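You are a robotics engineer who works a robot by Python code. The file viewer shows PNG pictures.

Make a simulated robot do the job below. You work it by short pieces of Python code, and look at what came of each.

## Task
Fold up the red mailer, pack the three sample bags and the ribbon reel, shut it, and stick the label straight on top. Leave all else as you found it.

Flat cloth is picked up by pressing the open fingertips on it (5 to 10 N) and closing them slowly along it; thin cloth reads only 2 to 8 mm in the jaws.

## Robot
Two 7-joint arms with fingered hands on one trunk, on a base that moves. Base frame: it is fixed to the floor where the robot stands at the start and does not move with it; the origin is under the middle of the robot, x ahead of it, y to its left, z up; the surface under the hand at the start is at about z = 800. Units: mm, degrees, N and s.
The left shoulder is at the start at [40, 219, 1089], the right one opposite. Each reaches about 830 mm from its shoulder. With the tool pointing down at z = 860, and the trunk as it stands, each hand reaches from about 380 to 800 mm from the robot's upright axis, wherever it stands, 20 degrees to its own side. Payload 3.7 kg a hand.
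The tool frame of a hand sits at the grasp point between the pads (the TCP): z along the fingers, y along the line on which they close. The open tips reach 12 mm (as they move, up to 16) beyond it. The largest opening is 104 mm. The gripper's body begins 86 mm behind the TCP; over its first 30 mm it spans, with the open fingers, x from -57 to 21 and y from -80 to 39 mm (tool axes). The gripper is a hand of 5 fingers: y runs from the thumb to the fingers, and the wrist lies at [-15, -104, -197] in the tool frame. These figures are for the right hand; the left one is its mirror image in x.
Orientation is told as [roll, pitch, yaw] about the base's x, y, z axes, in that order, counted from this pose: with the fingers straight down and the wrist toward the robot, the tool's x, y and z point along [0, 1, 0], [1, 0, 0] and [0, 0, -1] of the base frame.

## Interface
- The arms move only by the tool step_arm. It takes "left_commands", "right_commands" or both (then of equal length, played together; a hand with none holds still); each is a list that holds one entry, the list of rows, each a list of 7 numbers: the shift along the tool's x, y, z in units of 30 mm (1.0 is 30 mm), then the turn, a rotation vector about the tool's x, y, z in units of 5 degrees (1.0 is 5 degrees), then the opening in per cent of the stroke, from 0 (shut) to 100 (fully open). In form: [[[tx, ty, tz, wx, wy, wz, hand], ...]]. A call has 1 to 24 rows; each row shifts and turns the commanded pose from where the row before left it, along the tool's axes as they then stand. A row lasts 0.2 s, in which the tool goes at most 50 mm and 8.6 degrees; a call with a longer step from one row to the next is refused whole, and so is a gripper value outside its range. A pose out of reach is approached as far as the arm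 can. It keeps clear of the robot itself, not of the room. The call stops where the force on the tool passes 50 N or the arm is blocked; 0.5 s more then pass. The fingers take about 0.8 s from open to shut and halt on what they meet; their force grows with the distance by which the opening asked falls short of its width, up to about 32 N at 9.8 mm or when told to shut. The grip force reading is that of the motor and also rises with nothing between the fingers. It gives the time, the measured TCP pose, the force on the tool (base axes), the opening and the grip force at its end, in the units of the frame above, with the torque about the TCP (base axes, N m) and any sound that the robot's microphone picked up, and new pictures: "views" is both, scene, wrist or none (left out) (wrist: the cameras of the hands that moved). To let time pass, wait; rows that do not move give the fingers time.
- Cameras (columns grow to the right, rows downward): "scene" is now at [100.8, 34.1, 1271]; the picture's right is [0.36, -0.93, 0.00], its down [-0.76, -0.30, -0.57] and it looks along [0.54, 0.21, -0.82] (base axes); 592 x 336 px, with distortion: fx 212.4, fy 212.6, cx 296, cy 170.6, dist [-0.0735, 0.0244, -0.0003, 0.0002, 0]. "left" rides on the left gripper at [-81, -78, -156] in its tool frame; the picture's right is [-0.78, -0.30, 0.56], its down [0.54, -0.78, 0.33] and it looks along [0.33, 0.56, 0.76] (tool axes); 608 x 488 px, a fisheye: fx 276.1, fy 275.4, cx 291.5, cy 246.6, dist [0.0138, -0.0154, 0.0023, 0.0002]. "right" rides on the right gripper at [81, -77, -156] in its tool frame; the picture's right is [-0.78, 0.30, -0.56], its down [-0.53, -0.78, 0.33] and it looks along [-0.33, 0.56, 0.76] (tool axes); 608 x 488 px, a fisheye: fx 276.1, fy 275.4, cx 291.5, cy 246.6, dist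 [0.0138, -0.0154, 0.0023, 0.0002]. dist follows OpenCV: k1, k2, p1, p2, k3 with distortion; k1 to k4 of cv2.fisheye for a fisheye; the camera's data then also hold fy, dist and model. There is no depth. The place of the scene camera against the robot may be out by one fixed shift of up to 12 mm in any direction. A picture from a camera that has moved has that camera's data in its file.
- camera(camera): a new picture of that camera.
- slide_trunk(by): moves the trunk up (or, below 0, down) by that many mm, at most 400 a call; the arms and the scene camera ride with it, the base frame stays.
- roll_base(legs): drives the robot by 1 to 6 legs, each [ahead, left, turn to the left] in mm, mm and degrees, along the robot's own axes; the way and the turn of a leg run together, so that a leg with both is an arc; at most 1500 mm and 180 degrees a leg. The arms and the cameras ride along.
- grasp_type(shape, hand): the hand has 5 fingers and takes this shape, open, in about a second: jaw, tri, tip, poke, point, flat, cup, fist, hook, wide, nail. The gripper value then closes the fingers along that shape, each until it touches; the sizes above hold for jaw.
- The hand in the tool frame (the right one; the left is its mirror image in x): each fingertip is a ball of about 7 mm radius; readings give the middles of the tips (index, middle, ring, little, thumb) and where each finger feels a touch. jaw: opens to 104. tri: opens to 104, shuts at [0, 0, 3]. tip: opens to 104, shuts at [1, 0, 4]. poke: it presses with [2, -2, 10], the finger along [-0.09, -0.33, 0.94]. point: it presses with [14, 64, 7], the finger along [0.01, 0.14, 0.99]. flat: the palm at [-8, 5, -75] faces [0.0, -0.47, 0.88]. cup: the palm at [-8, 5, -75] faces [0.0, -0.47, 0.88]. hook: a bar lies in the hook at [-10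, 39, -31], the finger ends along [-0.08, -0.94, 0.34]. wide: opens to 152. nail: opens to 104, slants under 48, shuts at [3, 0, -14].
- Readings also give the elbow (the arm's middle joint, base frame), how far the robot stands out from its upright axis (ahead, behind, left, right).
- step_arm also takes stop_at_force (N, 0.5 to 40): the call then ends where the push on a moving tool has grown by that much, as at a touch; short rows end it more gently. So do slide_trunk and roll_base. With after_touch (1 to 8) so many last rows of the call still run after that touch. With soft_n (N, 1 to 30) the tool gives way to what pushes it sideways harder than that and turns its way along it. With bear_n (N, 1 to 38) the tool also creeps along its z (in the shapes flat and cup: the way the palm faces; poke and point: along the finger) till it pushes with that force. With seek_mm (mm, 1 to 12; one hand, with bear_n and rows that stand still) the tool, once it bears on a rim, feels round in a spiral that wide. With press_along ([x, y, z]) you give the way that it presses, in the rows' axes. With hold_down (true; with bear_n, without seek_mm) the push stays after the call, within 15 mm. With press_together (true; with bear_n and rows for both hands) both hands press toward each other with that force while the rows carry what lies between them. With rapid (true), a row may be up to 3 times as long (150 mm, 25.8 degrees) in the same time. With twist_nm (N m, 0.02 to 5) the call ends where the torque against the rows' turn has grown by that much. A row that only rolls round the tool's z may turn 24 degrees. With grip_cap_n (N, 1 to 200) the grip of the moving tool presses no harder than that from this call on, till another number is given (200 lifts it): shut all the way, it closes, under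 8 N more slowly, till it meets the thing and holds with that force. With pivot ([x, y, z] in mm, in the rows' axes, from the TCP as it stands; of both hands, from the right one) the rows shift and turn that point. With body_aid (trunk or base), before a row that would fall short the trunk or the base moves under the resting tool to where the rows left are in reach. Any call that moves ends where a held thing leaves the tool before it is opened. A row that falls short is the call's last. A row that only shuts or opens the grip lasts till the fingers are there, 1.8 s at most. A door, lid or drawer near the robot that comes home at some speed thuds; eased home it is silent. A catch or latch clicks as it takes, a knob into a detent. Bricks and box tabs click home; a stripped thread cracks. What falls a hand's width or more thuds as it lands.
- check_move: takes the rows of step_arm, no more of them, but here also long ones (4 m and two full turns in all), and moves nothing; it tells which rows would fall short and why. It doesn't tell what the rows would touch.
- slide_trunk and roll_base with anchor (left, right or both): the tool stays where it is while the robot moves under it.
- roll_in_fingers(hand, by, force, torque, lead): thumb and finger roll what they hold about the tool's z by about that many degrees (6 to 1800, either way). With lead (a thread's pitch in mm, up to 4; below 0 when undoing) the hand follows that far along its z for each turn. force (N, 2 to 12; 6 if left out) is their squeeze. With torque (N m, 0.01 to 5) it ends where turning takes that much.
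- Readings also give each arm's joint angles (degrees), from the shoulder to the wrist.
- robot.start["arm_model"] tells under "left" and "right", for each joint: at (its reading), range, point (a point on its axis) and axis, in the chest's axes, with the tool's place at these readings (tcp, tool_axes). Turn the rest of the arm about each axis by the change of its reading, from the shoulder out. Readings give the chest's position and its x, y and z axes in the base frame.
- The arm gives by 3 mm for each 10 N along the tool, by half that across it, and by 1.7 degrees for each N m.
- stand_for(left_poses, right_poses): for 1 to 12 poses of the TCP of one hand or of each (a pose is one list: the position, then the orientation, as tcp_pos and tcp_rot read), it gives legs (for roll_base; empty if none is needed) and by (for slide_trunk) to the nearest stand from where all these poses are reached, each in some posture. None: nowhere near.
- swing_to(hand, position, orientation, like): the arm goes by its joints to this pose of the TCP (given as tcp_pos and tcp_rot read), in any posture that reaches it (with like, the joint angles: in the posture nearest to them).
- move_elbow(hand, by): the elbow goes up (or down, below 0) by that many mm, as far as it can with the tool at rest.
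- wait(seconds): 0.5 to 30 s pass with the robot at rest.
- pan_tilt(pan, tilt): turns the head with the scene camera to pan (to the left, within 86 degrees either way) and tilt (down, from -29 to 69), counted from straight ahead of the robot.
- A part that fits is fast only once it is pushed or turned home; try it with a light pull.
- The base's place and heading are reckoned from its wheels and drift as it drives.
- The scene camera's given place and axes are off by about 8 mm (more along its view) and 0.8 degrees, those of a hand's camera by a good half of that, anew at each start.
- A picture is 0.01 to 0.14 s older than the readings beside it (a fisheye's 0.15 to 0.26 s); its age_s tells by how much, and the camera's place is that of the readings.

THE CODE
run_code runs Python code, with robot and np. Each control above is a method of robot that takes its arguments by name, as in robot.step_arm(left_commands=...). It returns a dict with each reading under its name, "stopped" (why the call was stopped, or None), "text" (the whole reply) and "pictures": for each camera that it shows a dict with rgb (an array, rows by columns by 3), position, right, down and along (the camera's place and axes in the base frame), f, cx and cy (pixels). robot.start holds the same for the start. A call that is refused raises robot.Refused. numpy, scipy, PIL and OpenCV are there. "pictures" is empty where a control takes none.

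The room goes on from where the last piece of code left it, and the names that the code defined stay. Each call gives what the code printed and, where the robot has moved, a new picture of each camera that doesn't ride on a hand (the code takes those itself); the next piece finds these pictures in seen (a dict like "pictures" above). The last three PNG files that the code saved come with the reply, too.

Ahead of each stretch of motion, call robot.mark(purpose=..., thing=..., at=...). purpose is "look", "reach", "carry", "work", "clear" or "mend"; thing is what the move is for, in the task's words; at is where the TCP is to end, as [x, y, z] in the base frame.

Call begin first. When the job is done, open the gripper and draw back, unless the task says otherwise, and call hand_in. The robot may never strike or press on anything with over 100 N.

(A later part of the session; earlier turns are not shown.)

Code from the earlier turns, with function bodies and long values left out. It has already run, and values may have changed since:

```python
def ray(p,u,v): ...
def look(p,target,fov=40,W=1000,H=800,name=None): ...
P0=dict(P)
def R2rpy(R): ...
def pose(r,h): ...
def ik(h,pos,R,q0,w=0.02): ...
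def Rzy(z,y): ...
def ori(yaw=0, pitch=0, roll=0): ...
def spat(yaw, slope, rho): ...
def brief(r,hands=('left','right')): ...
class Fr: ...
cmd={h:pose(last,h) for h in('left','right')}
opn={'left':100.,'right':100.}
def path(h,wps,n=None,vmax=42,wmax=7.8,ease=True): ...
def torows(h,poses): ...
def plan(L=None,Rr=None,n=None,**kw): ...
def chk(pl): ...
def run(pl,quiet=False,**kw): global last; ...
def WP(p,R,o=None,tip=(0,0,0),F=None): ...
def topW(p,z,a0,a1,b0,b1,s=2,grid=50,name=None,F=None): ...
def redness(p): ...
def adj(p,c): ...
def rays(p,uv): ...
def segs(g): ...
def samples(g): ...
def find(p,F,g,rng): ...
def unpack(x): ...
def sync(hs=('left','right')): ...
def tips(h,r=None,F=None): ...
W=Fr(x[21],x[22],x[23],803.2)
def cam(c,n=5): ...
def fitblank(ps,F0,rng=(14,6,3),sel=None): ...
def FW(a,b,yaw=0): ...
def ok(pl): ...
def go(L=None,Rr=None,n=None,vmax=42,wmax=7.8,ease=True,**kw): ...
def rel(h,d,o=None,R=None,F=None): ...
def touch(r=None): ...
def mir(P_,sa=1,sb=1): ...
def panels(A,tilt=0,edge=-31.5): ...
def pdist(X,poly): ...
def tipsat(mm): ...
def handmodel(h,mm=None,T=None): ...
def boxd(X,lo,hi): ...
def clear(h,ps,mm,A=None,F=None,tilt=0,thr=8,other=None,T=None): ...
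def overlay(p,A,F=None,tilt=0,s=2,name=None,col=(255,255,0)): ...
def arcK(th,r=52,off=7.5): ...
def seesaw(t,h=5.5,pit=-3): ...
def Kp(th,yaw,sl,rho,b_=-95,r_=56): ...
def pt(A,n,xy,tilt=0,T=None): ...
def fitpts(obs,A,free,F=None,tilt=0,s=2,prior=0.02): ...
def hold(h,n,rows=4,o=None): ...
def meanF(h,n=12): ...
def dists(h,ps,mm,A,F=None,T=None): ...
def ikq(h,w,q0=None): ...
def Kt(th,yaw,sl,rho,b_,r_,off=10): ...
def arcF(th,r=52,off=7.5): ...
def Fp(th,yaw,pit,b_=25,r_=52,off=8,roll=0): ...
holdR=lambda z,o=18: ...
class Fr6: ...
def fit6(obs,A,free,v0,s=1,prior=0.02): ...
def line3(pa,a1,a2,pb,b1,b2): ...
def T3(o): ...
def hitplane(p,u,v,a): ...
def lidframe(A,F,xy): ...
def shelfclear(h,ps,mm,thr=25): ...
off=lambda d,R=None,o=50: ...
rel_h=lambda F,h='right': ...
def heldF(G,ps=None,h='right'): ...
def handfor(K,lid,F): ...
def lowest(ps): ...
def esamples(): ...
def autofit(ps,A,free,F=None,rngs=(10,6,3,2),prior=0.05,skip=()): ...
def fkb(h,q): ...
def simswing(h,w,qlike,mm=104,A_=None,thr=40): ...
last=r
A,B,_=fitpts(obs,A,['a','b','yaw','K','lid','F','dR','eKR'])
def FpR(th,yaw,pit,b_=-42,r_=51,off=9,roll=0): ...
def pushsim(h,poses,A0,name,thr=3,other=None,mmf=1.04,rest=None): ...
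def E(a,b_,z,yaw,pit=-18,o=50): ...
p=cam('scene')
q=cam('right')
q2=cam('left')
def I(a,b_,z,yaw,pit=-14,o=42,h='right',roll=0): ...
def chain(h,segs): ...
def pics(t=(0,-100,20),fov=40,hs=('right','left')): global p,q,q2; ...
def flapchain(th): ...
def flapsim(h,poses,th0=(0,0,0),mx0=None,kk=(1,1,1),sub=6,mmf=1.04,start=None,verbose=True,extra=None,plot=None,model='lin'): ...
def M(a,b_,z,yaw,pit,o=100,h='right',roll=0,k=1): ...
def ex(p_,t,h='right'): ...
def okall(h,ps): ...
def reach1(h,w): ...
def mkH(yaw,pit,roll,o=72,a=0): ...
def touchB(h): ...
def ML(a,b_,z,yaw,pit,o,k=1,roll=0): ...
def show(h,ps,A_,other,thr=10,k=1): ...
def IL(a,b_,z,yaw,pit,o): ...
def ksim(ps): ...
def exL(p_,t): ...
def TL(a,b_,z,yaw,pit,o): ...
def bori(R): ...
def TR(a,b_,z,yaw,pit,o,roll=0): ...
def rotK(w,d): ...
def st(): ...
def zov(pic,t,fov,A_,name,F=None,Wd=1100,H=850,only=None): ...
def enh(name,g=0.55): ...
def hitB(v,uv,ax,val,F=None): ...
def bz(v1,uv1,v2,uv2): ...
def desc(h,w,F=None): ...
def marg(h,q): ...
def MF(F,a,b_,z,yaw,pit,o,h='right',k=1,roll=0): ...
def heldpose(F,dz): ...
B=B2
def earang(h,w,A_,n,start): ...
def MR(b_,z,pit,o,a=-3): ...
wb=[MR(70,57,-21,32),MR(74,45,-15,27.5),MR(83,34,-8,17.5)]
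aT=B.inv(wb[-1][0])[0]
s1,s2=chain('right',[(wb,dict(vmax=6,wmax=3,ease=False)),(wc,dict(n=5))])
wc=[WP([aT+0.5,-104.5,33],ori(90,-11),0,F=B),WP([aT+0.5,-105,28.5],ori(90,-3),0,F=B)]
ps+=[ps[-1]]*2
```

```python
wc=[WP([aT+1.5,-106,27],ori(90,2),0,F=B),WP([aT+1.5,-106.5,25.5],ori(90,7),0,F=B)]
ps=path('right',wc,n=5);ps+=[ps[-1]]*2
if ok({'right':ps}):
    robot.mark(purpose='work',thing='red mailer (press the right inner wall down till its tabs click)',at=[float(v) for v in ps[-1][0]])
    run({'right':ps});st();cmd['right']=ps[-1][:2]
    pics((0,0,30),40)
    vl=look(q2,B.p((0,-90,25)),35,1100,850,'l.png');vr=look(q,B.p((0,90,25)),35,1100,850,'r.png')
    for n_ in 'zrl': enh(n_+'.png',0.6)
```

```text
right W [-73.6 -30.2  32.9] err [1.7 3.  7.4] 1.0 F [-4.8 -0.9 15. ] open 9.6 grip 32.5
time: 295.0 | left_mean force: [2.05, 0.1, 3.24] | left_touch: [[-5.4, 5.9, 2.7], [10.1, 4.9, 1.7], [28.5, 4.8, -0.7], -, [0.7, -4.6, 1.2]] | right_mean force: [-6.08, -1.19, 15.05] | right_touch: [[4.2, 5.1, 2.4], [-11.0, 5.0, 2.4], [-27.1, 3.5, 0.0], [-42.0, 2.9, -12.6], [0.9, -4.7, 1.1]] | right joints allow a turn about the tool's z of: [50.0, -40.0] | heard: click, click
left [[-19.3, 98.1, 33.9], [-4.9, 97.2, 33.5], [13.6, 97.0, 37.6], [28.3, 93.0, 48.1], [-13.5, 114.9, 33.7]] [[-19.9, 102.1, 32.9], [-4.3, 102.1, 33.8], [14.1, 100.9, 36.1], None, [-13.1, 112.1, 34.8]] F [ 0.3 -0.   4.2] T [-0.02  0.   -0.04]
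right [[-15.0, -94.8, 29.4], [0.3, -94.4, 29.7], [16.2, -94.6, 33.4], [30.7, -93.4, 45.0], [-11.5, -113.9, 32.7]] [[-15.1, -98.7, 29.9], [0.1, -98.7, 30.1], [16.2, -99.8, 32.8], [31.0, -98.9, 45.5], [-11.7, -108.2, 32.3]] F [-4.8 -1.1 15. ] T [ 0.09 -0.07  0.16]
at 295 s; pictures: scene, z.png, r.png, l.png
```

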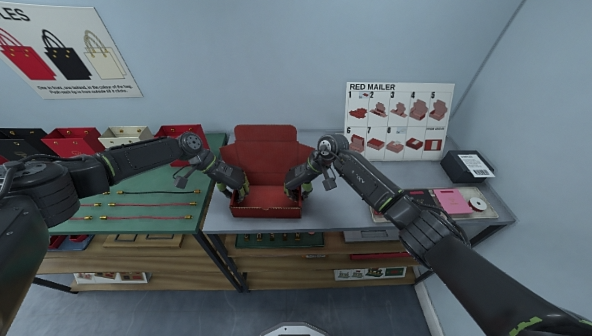

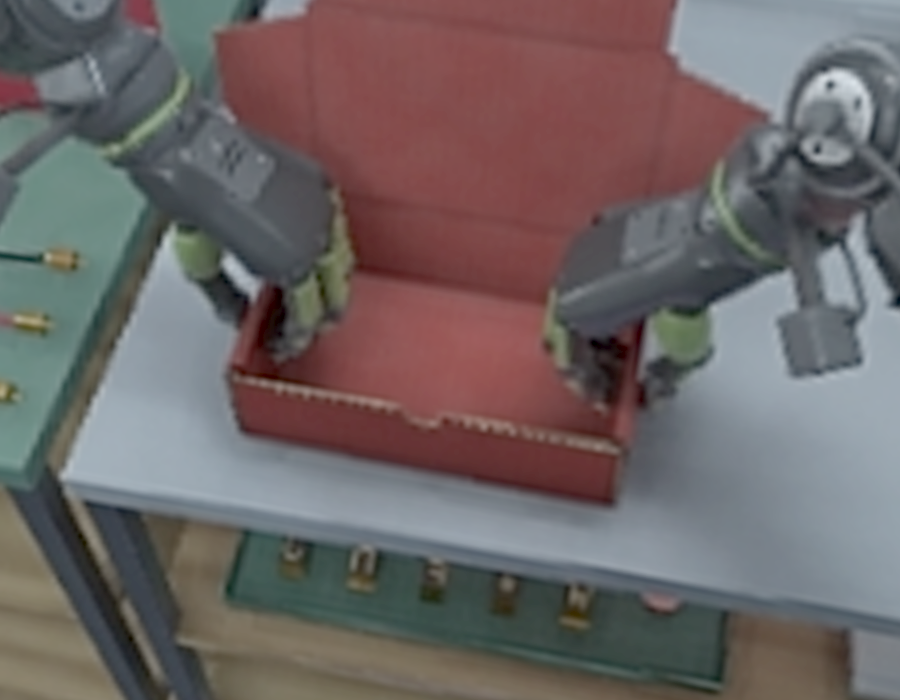

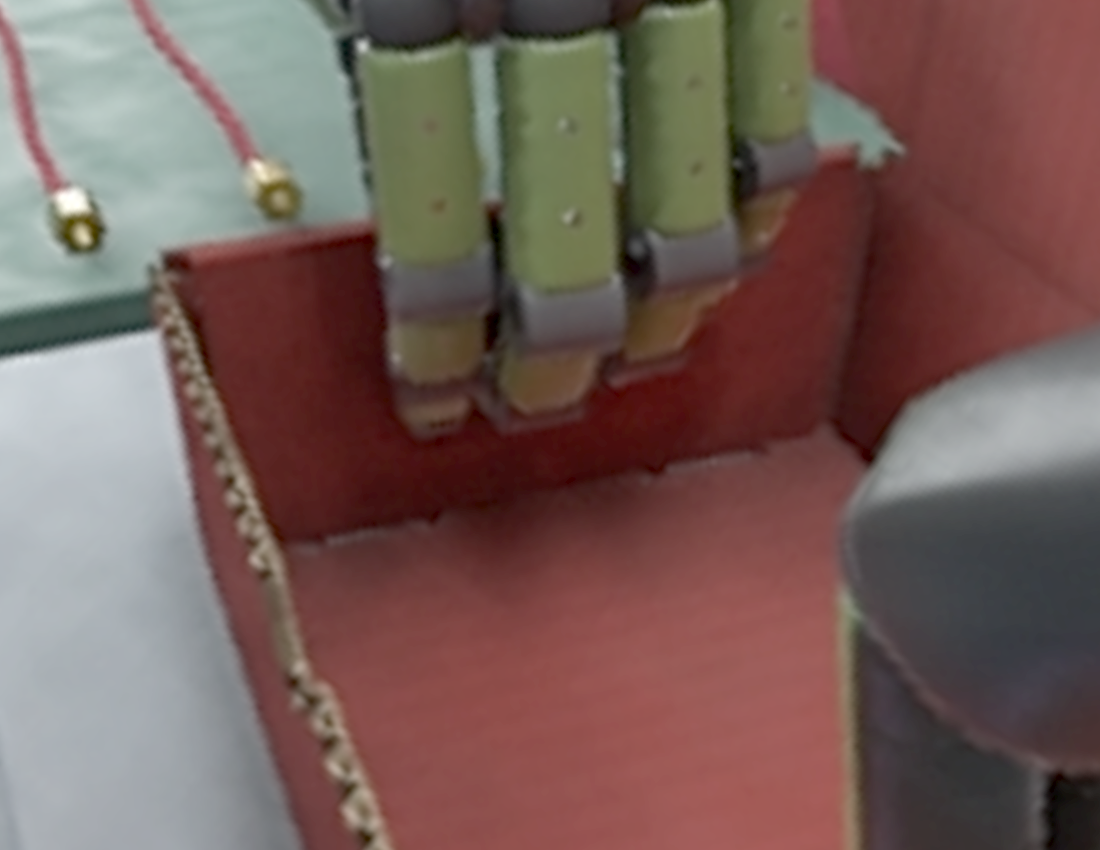

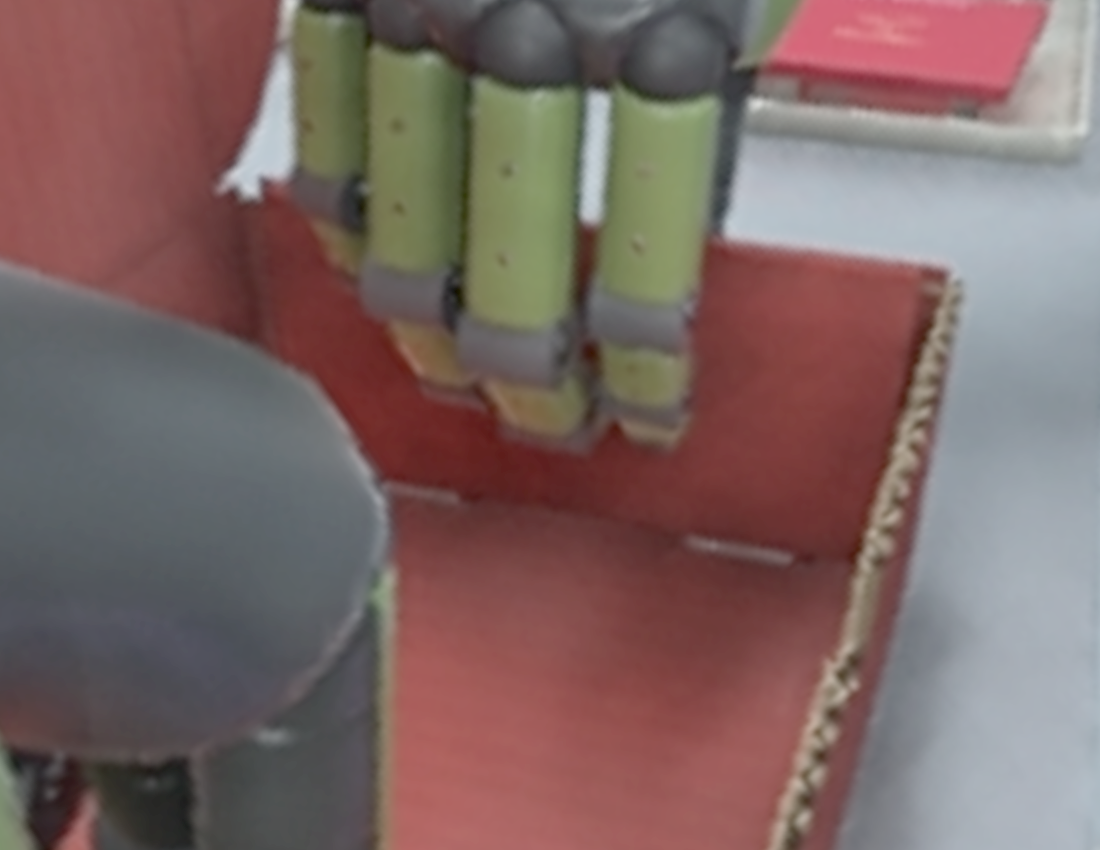

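```python
A.update(oR=90,sR=90,iR=90,eFR=90,eKR=90)
look(p,W.p((190,-410,130)),42,1300,900,'z.png')
print(type(P0),P0.keys() if isinstance(P0,dict) else '')
p0s=robot.start['pictures']['scene']
try:
    look(P0['scene'] if 'scene' in P0 else P0,W.p((-80,-480,20)),50,1300,900,'r.png')
except Exception as e: print(e)
look(q2,W.p((-80,-480,20)),30,1300,900,'l.png')
print(W.inv(p0s['position']))
```

```text
<class 'dict'> dict_keys(['scene', 'left', 'right'])
[-380.83328976 -424.68103148  467.8       ]
at 295 s; pictures: z.png, r.png, l.png
```

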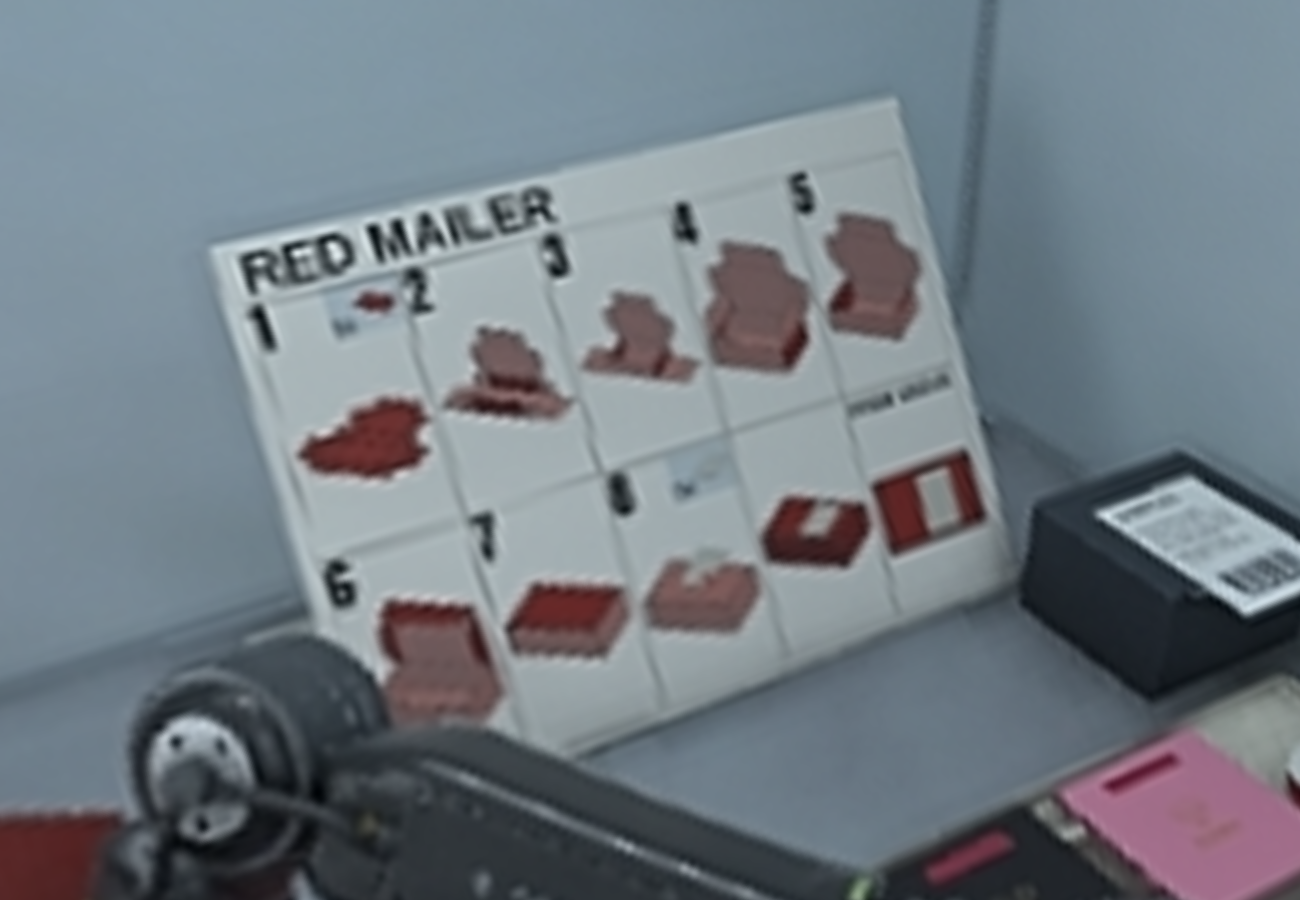

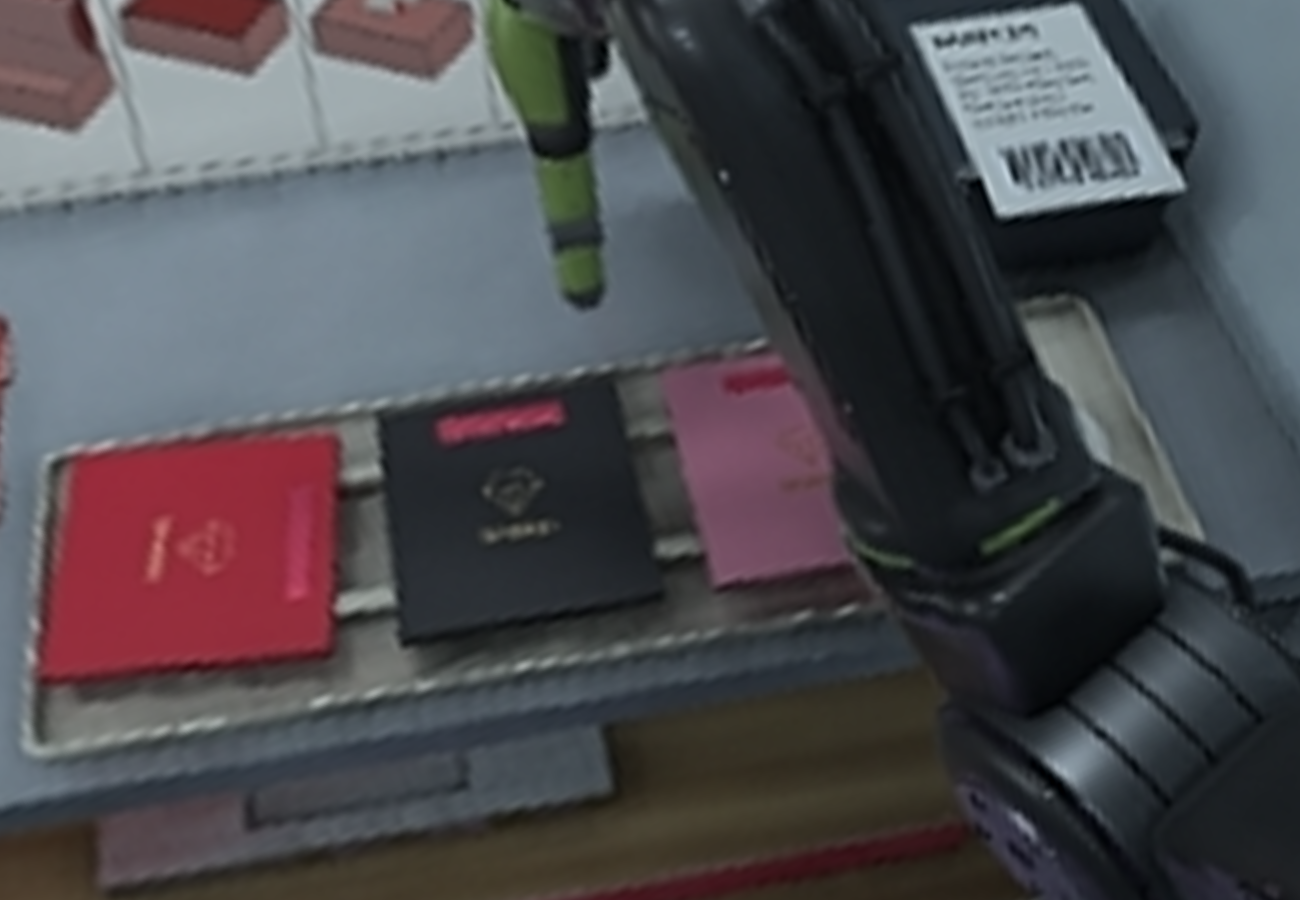

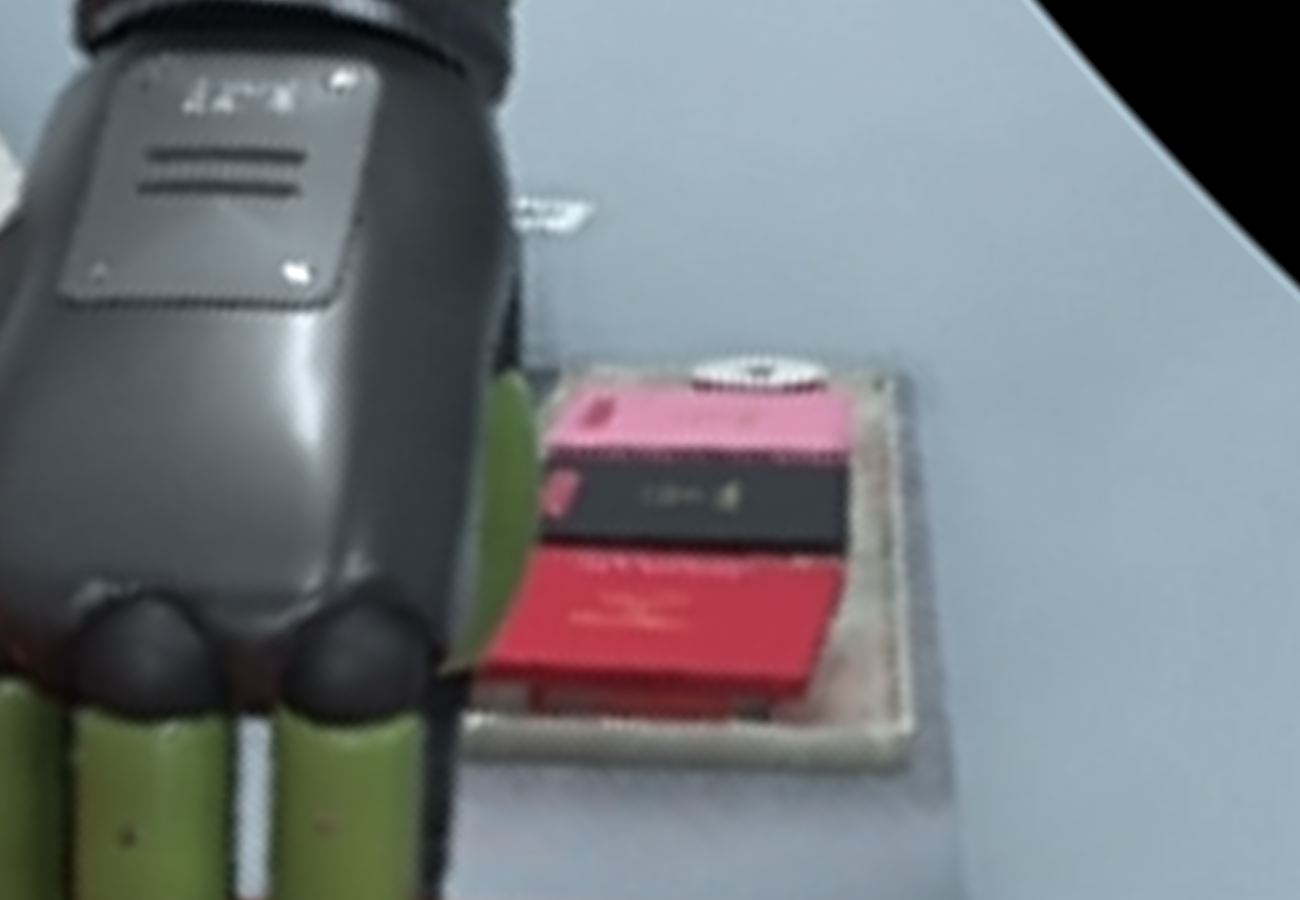

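```python
print(last['right_joint angles'],last['left_joint angles'])
print(robot.start['right_joint angles'],robot.start['right_tcp_pos'],robot.start['right_tcp_rot'])
vl=look(q2,W.p((-80,-480,20)),30,1300,900)
v0=look(P0['scene'],W.p((-80,-480,20)),50,1300,900)
def tri2(obs,F=None):
    F=F or W;Am=np.zeros((3,3));bm=np.zeros(3)
    for v,u_,v_ in obs:
        d=ray(v,u_,v_);Pm=np.eye(3)-np.outer(d,d);Am+=Pm;bm+=Pm@v['position']
    X=np.linalg.solve(Am,bm);res=[np.linalg.norm(np.cross(X-v['position'],ray(v,u_,v_))) for v,u_,v_ in obs]
    return np.round(F.inv(X),1),np.round(res,1)
print('red FL',tri2([(v0,42,672),(vl,808,682)]),'red FR',tri2([(v0,333,647),(vl,845,560)]))
print('black FL',tri2([(v0,400,640),(vl,845,540)]),'black FR',tri2([(v0,660,592),(vl,850,462)]))
print('pink FL',tri2([(v0,713,582),(vl,850,448)]))
print('tray FL',tri2([(v0,32,752),(vl,905,722)]))
for nm,uv in dict(rFL=(42,672),rFR=(333,647),rBR=(336,433),rBL=(75,455),kFL=(400,640),kFR=(660,592),kBR=(610,378),kBL=(380,413),pFL=(713,582),pBL=(663,372)).items():
    print(nm,hitB(v0,uv,2,22,W))
```

```text
[48.7, 10.6, -46.7, 65.3, -115.9, 78.2, 124.7] [75.8, 36.9, -101.3, 64.0, 125.6, -58.2, -83.8]
[41.4, -15.4, -31.7, 103.3, -11.7, -114.8, 28.5] [486.3, 26.3, 901.6] [-0.1, 0.0, 0.0]
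red FL (array([-134.4, -253.2,   20.2]), array([0.1, 0.1])) red FR (array([-142.4, -354.1,   20.2]), array([0.5, 0.5]))
black FL (array([-142.7, -377.7,   19. ]), array([1.1, 1.1])) black FR (array([-142.3, -472.3,   19.4]), array([0.4, 0.4]))
pink FL (array([-142. , -492. ,   19.4]), array([0.6, 0.6]))
tray FL (array([-157.9, -248.6,   12.1]), array([2.1, 2.1]))
rFL [-135.3 -253.9   22. ]
rFR [-144.  -354.4   22. ]
rBR [ -51.3 -360.6   22. ]
rBL [ -43.5 -260.8   22. ]
kFL [-145.5 -377.9   22. ]
kFR [-143.2 -472.1   22. ]
kBR [ -44.  -470.3   22. ]
kBL [ -44.7 -378.2   22. ]
pFL [-142.7 -491.8   22. ]
pBL [ -44.9 -491.8   22. ]
at 295 s; pictures: none, as the robot has not moved
```

```python
vs=zov(p,(20,0,110),48,A,'z.png',Wd=1300,H=1000);enh('z.png',0.65)
overlay(q,A,name='r.png');overlay(q2,A,name='l.png');enh('r.png',0.7);enh('l.png',0.7)
```

```text
at 295 s; pictures: z.png, r.png, l.png
```

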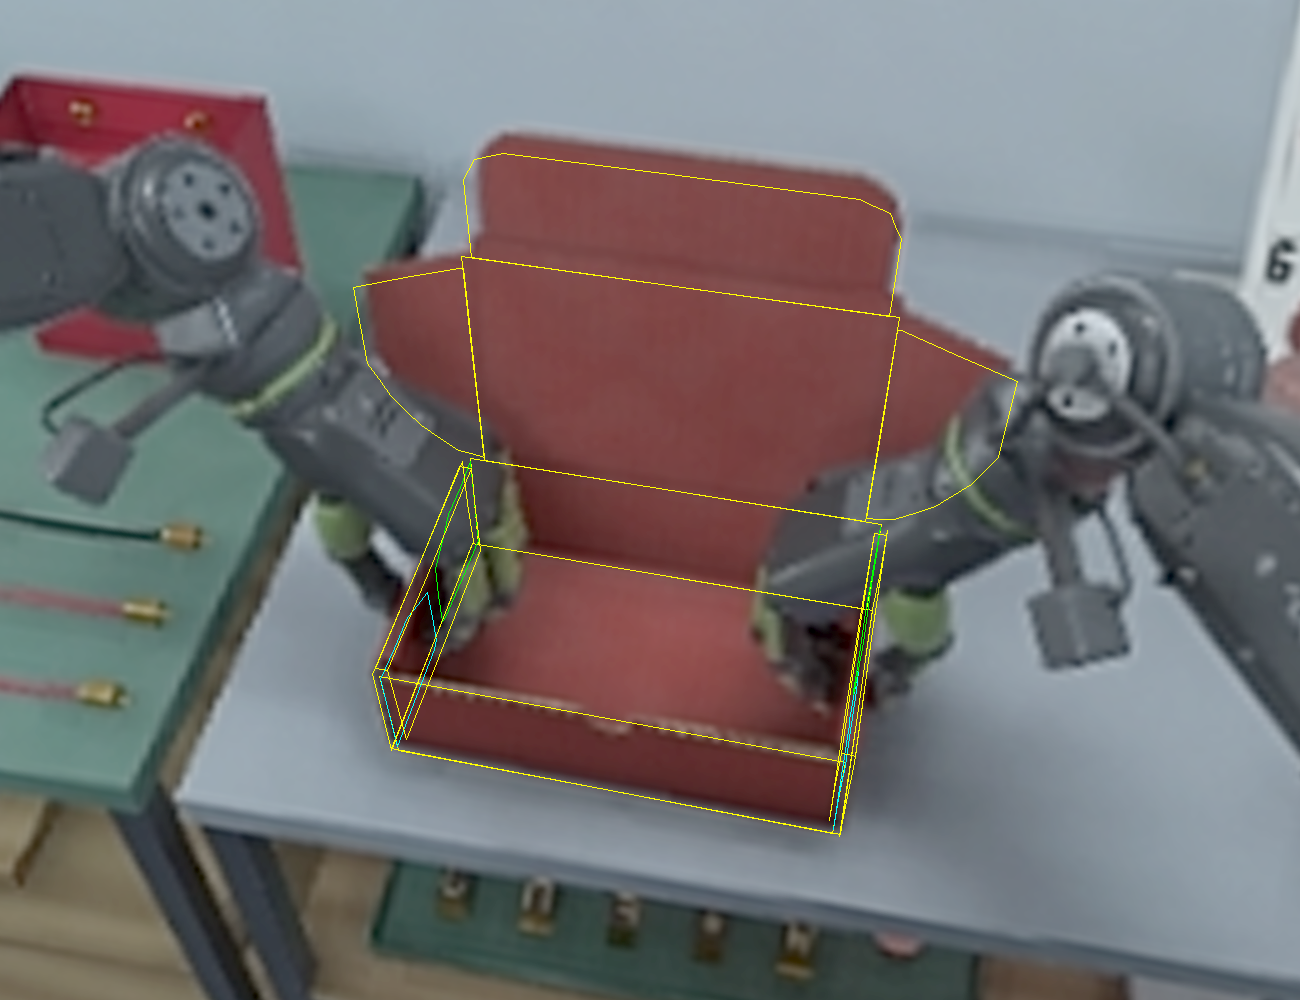

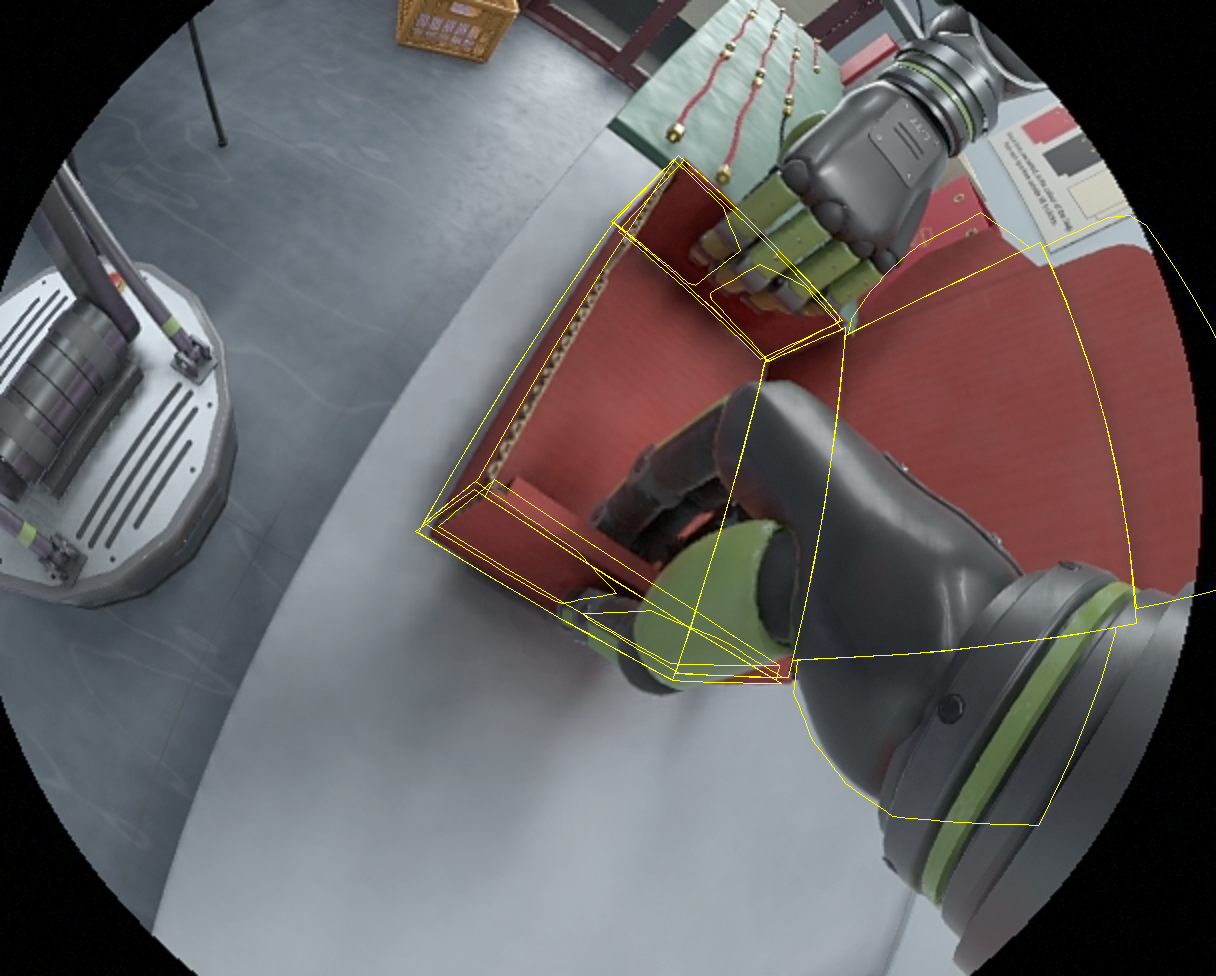

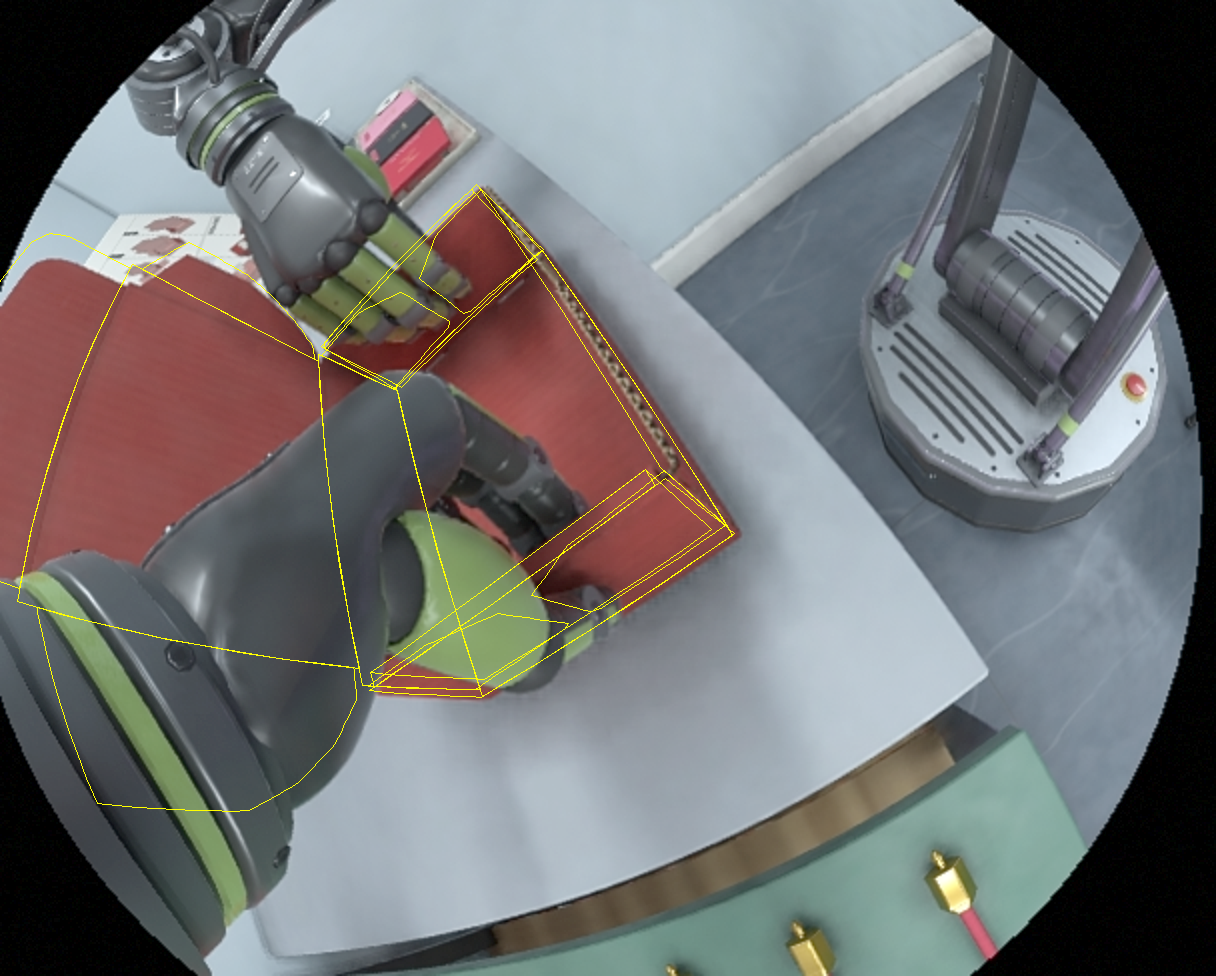

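```python
up=lambda u,v:((u+.5)/2-.5,(v+.5)/2-.5)
obs=[(vs,'lid',(259,97.5),472,240),(vs,'lid',(259,-97.5),904,297),(vs,'dL',(233,152),365,272),(vs,'dR',(233,-152),1016,364),(vs,'base',(-66.5,-108.5),838,829),(vs,'base',(-66.5,108.5),393,748),
 (q,'dL',(233,152),*up(997,232)),(q,'lid',(259,97.5),*up(1046,264)),(q,'base',(-66.5,-108.5),*up(424,530)),(q,'base',(-66.5,108.5),*up(616,222)),(q,'F',(-129.5,-105),*up(492,482)),(q,'F',(-129.5,105),*up(676,164)),
 (q2,'dR',(233,-152),*up(188,254)),(q2,'lid',(259,-97.5),*up(130,280)),(q2,'base',(-66.5,108.5),*up(742,541)),(q2,'F',(-129.5,105),*up(676,470)),(q2,'F',(-129.5,-105),*up(485,188)),(q2,'base',(66.5,108.5),*up(487,698))]
A2,B2,_=fitpts(obs,A,['a','b','yaw','F','lid','dL','dR'],s=1)
B=B2;A.update(A2)
T=panels(A)[1];print(np.round(panels(A)[0]['dL'],1))
```

```text
{'a': -57.5, 'b': 73.0, 'yaw': -2.2, 'F': 88.3, 'lid': -2.8, 'dL': -2.8, 'dR': 0.1} res [2.4 2.7 3.1 1.7 3.4 1.5 3.  1.6 2.3 0.8 4.6 3.1 3.9 4.8 6.  8.6 4.  2.8]
[[ 71.2  97.5  64.5]
 [ 72.1 111.   66.4]
 [ 74.6 129.   80.2]
 [ 77.4 142.9  98. ]
 [ 80.2 151.9 117.8]
 [ 85.8 151.9 164.5]
 [ 85.5  99.  183.7]
 [ 85.4  97.5 183.7]]
at 295 s; pictures: none, as the robot has not moved
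```

```python
def IX(h,a,b_,z,yaw,pit,o,roll=0):
    s=1 if h=='left' else -1
    return M(a,s*b_,z,-s*yaw,pit,o,h,s*roll,0)
for rl in (15,-15):
    w=IX('left',97,142,135,50,-25,45,rl);print(rl,np.round(B.inv(w[0]+w[1]@np.array([15,-104,-197]))))
def firsttouch(h,w,A_,n,lo,hi,key=None):
    N_,X,r=handmodel(h,w[2]*1.04);Xb=B.inv(w[0]+X@w[1].T);key=key or n
    for e in np.arange(hi,lo,-0.5):
        poly=panels(dict(A_,**{key:e}))[0][n];d=pdist(Xb,poly)-0.8-r
        if d.min()<0: return e,N_[d.argmin()],np.round(Xb[d.argmin()])
    return None
for rl in (15,-15):
  for (a_,b_,Ld) in ((55,143,16),(38,139.5,16),(28,130.4,14),(28,118.3,8),(33,105.3,2)):
    w=IX('left',a_,b_,135,50,-25,45,rl)
    print(rl,a_,b_,firsttouch('left',w,dict(A,lid=Ld),'dL',-10,120),clear('left',w,47,dict(A,lid=Ld,dL=120),thr=15))
```

```text
15 [-60. 279. 259.]
-15 [ 23. 342. 249.]
15 55 143 (np.float64(13.5), 'idxP', array([ 47., 134., 174.])) 
15 38 139.5 (np.float64(38.5), 'idx', array([ 32., 131., 169.])) 
15 28 130.4 (np.float64(62.0), 'idx', array([ 22., 122., 169.])) 
15 28 118.3 (np.float64(84.5), 'idx', array([ 22., 110., 169.])) 
15 33 105.3 (np.float64(101.0), 'idx', array([ 27.,  97., 169.])) dL:idx 14
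-15 55 143 (np.float64(10.0), 'idx', array([ 55., 143., 135.])) 
-15 38 139.5 (np.float64(31.5), 'idx', array([ 38., 139., 135.])) 
-15 28 130.4 (np.float64(51.5), 'idx', array([ 28., 130., 135.])) 
-15 28 118.3 (np.float64(71.5), 'idx', array([ 33., 117., 153.])) 
-15 33 105.3 (np.float64(93.0), 'idx', array([ 38., 104., 153.]))
at 295 s; pictures: none, as the robot has not moved
```

```python
pL,RL_=pose(last,'left');cmd['left']=(pL+[0,0,-4],RL_);opn['left']=0
up_=np.array([0,0,1.])
w_out=[(pL+up_*1,RL_,22),(pL+up_*22,RL_,32),(pL+up_*52+B.R@[-3,6,0],RL_,38),IX('left',0,150,112,72,-12,42,-5),IX('left',55,176,134,56,-22,45,-12),IX('left',96,170,137,50,-26,45,-14),IX('left',99,144,136,50,-27,45,-14)]
w_cr=[IX('left',a_,b_,135,50,-28,45,-14) for a_,b_ in ((78,143),(56,143),(39,139.5),(28,130.4),(28,118.3),(32,106))]
s0,s1,s2=chain('left',[(w_out[:1],dict(n=2)),(w_out[1:],dict(vmax=26,wmax=6.5)),(w_cr,dict(vmax=13))]);print(len(s0),len(s1),len(s2))
RH=('right',pose(last,'right'),9)
for w in s0+s1: print(desc('left',w),'|',clear('left',w,w[2]*1.04,A,thr=10,other=RH))
print(okall('left',s0+s1+s2))
q0=np.array(last['left_joint angles'])
for w in (s0+s1+s2)[::3]:
    q0,e,er=ikq('left',w,q0);print(np.round(q0),round(e),marg('left',q0))
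```

```text
2 15 11
idx [-22.  95.  30.] mid [-5. 94. 29.] thb [-14. 121.  32.] ori [ -0.   3. -94.] o 11 | eFL:idx 2, eKL:ring 5, oL:thb 5, iL:idx -0
idx [-22.  89.  32.] mid [-5. 89. 32.] thb [-14. 127.  34.] ori [ -0.   3. -94.] o 22 | eFL:idx 8, iL:idx 6
idx [-22.  87.  42.] mid [-5. 86. 41.] thb [-13. 129.  44.] ori [ -0.   3. -94.] o 27 | iL:idx 8
idx [-23.  84.  64.] mid [-6. 84. 63.] thb [-14. 134.  67.] ori [ -0.   3. -94.] o 34 | 
idx [-25.  87.  83.] mid [-9. 87. 82.] thb [-16. 141.  86.] ori [ -0.   3. -94.] o 38 | 
idx [-22.  95.  91.] mid [-6. 96. 90.] thb [-17. 151.  91.] ori [ -1.  -1. -89.] o 39 | 
idx [-18. 109.  97.] mid [ -1. 110.  96.] thb [-17. 165.  94.] ori [ -2.  -4. -85.] o 40 | 
idx [-12. 124. 102.] mid [  4. 127. 101.] thb [-16. 181.  96.] ori [ -3.  -7. -81.] o 40 | 
idx [ -6. 139. 107.] mid [ 10. 143. 105.] thb [-14. 196.  98.] ori [ -4.  -9. -76.] o 41 | 
idx [  1. 151. 113.] mid [ 16. 156. 110.] thb [-12. 207. 100.] ori [ -5. -12. -72.] o 42 | 
idx [ 12. 161. 120.] mid [ 27. 167. 117.] thb [ -5. 216. 104.] ori [ -7. -15. -67.] o 43 | 
idx [ 29. 170. 127.] mid [ 44. 177. 124.] thb [  8. 223. 108.] ori [ -9. -18. -63.] o 44 | 
idx [ 48. 176. 133.] mid [ 63. 183. 129.] thb [ 23. 227. 110.] ori [-11. -21. -58.] o 45 | 
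idx [ 70. 175. 135.] mid [ 84. 183. 131.] thb [ 42. 224. 110.] ori [-13. -23. -54.] o 45 | 
idx [ 94. 171. 137.] mid [107. 180. 132.] thb [ 63. 217. 109.] ori [-14. -26. -51.] o 45 | 
idx [ 99. 156. 137.] mid [113. 165. 132.] thb [ 68. 202. 108.] ori [-14. -27. -50.] o 45 | dL:idx 9
idx [ 99. 144. 136.] mid [112. 153. 132.] thb [ 68. 189. 107.] ori [-14. -27. -50.] o 45 | dL:idx 9
True
[  75.   36. -101.   62.  126.  -59.  -85.] 0 (5, 38)
[  79.   39. -101.   67.  126.  -60.  -81.] 0 (5, 38)
[ 79.  46. -98.  69. 131. -60. -80.] 0 (5, 33)
[ 75.  51. -93.  63. 141. -60. -81.] 0 (5, 23)
[ 71.  48. -87.  49. 151. -63. -82.] 0 (5, 13)
[ 69.  39. -83.  36. 156. -63. -83.] 0 (5, 8)
[ 67.  44. -82.  46. 156. -57. -82.] 0 (5, 8)
[ 65.  51. -82.  59. 156. -51. -81.] 0 (5, 8)
[ 64.  56. -83.  70. 156. -45. -80.] 0 (5, 8)
[ 64.  54. -84.  72. 155. -42. -78.] 0 (5, 9)
at 295 s; pictures: scene
```

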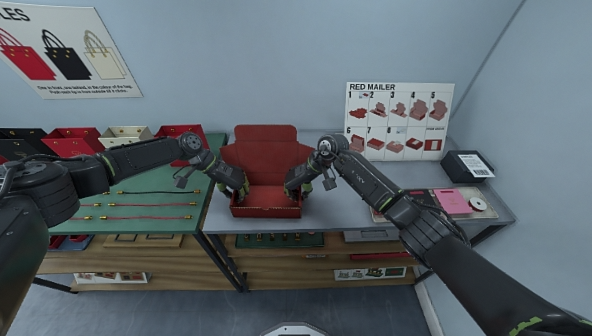

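```python
v=look(p,W.p((150,380,90)),35,900,700,'z.png')
try:
    v2=look(q,W.p((150,380,90)),35,900,700,'r.png')
except Exception as e: print(e)
mx=[]
for w in s0+s1+s2:
    N_,X,r_=handmodel('left',w[2]*1.04);Xw=W.inv(w[0]+X@w[1].T);m=Xw[:,1]+r_>270
    if m.any(): mx.append((round((Xw[m,0]+r_[m]).max()),round((Xw[m,2]-r_[m]).min())))
print(mx)
```

```text
[(3, 164), (3, 167), (3, 176), (3, 198), (0, 198), (-3, 202), (-6, 197), (-9, 109), (0, 91), (9, 93), (23, 97), (39, 101), (56, 103), (77, 103), (98, 102), (102, 101), (97, 106), (93, 105), (82, 104), (72, 104), (64, 104), (54, 104), (42, 104), (32, 109), (24, 114), (24, 124), (18, 135), (12, 141)]
at 295 s; pictures: z.png, r.png
```

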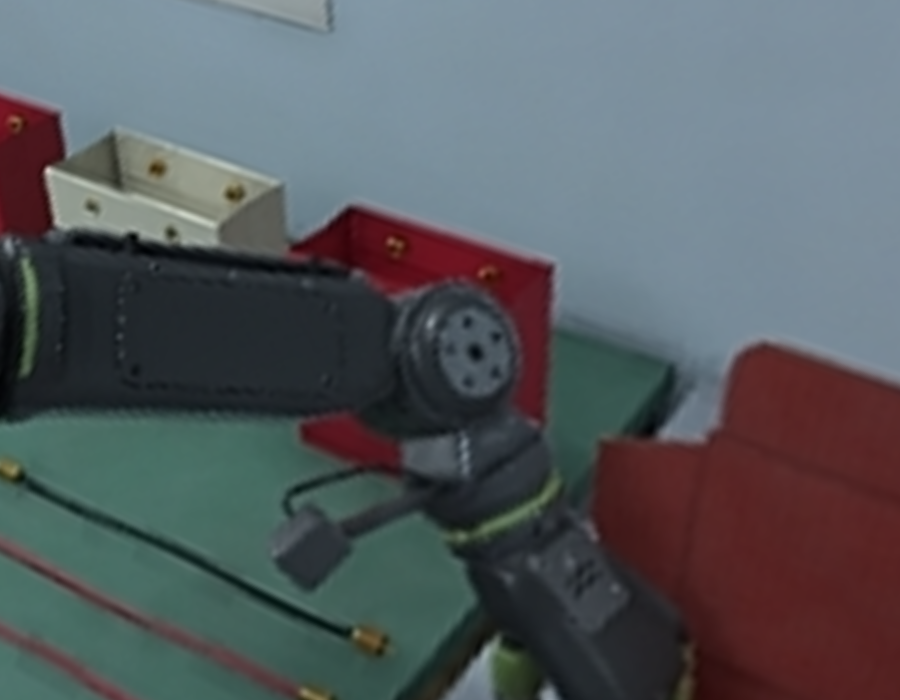

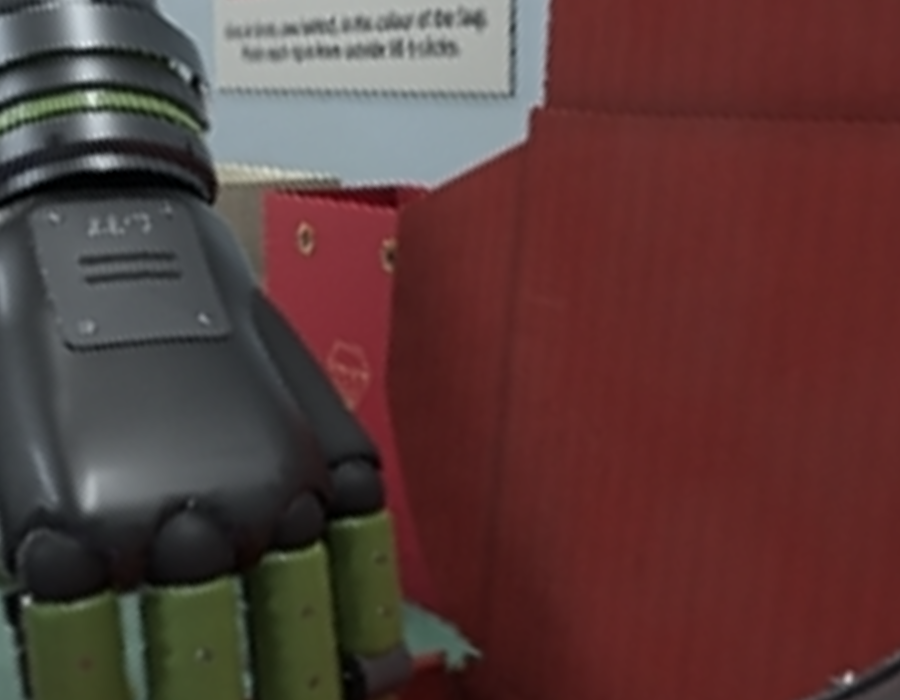

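```python
print('front-left bottom',hitB(v,(302,442),2,20,W),'front bottom',hitB(v,(395,477),2,20,W))
print('front-left top',tri2([(v,292,247),(v2,266,190)]))
print('back-right top',hitB(v,(553,263),2,165,W))
for w in (s1[-3],s1[-1]):
    N_,X,r_=handmodel('left',w[2]*1.04);Xw=W.inv(w[0]+X@w[1].T)
    print(np.round((boxd(Xw,[100,335,20],[200,520,175])-r_).min()))
```

```text
front-left bottom [ 95.5 459.9  20. ] front bottom [ 97.7 388.7  20. ]
front-left top (array([118.1, 475.8, 150. ]), array([1.4, 1.4]))
back-right top [166.  318.9 165. ]
30.0
40.0
at 295 s; pictures: none, as the robot has not moved
```

```python
def giftd(w):
    N_,X,r_=handmodel('left',w[2]*1.04);Xw=W.inv(w[0]+X@w[1].T);return round((boxd(Xw,[95,315,20],[200,480,160])-r_).min())
w_out=[(pL+up_*1,RL_,22),(pL+up_*22,RL_,32),(pL+up_*52+B.R@[-3,6,0],RL_,38),IX('left',0,148,114,72,-12,42,-5),IX('left',52,170,138,56,-22,45,-12),IX('left',92,166,140,50,-26,45,-14),IX('left',97,144,136,50,-27,45,-14)]
s0,s1,s2=chain('left',[(w_out[:1],dict(n=2)),(w_out[1:],dict(vmax=24,wmax=6.5)),(w_cr,dict(vmax=13))])
print([giftd(w) for w in s1]);print([clear('left',w,w[2]*1.04,A,thr=8,other=RH) for w in s1[2:]])
if min(giftd(w) for w in s1)>=15 and ok({'left':s0+s1}):
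    robot.mark(purpose='reach',thing='red mailer (left dust flap, from behind)',at=[float(v) for v in s1[-1][0]])
    run({'left':s0+s1});st()
    pics((20,60,110),40)
    vs=zov(p,(20,60,110),40,A,'z.png');enh('z.png',0.65);overlay(q,A,name='r.png');overlay(q2,A,name='l.png')
```

```text
[122, 134, 145, 142, 134, 125, 115, 106, 93, 77, 60, 45, 34, 36, 38]
['', '', '', '', '', '', '', '', '', '', 'dL:idx 7', 'dL:idx 6', 'dL:idx 7']
left W [ 28.8 238.4 123.4] err [-4.  -0.8 -0.7] 0.2 F [ 0.7 -0.5 -0.3] open 46.2 grip 0.0
time: 298.8 | right_touch: [[6.8, 4.8, 3.2], [-11.2, 4.9, 3.1], [-28.0, 4.1, -0.1], [-42.9, 2.7, -13.2], [0.2, -5.0, 1.0]] | left joints allow a turn about the tool's z of: [10.0, -40.0]
left [[92.8, 142.7, 134.3], [106.6, 152.2, 131.0], [120.5, 163.3, 131.4], [132.3, 175.6, 139.4], [62.3, 188.3, 107.1]] [] F [ 0.7 -0.4 -0.3] T [ 0.03  0.03 -0.01]
right [[-17.4, -94.4, 31.2], [-0.8, -93.1, 30.9], [17.6, -94.7, 34.5], [30.7, -93.2, 45.8], [-10.1, -112.5, 32.1]] [[-17.6, -98.7, 29.9], [0.4, -98.5, 30.2], [17.1, -98.9, 33.6], [31.9, -98.8, 47.0], [-11.0, -108.2, 33.3]] F [-2.8  0.4 14.2] T [ 0.08 -0.02  0.14]
at 299 s; pictures: scene, z.png, r.png, l.png
```

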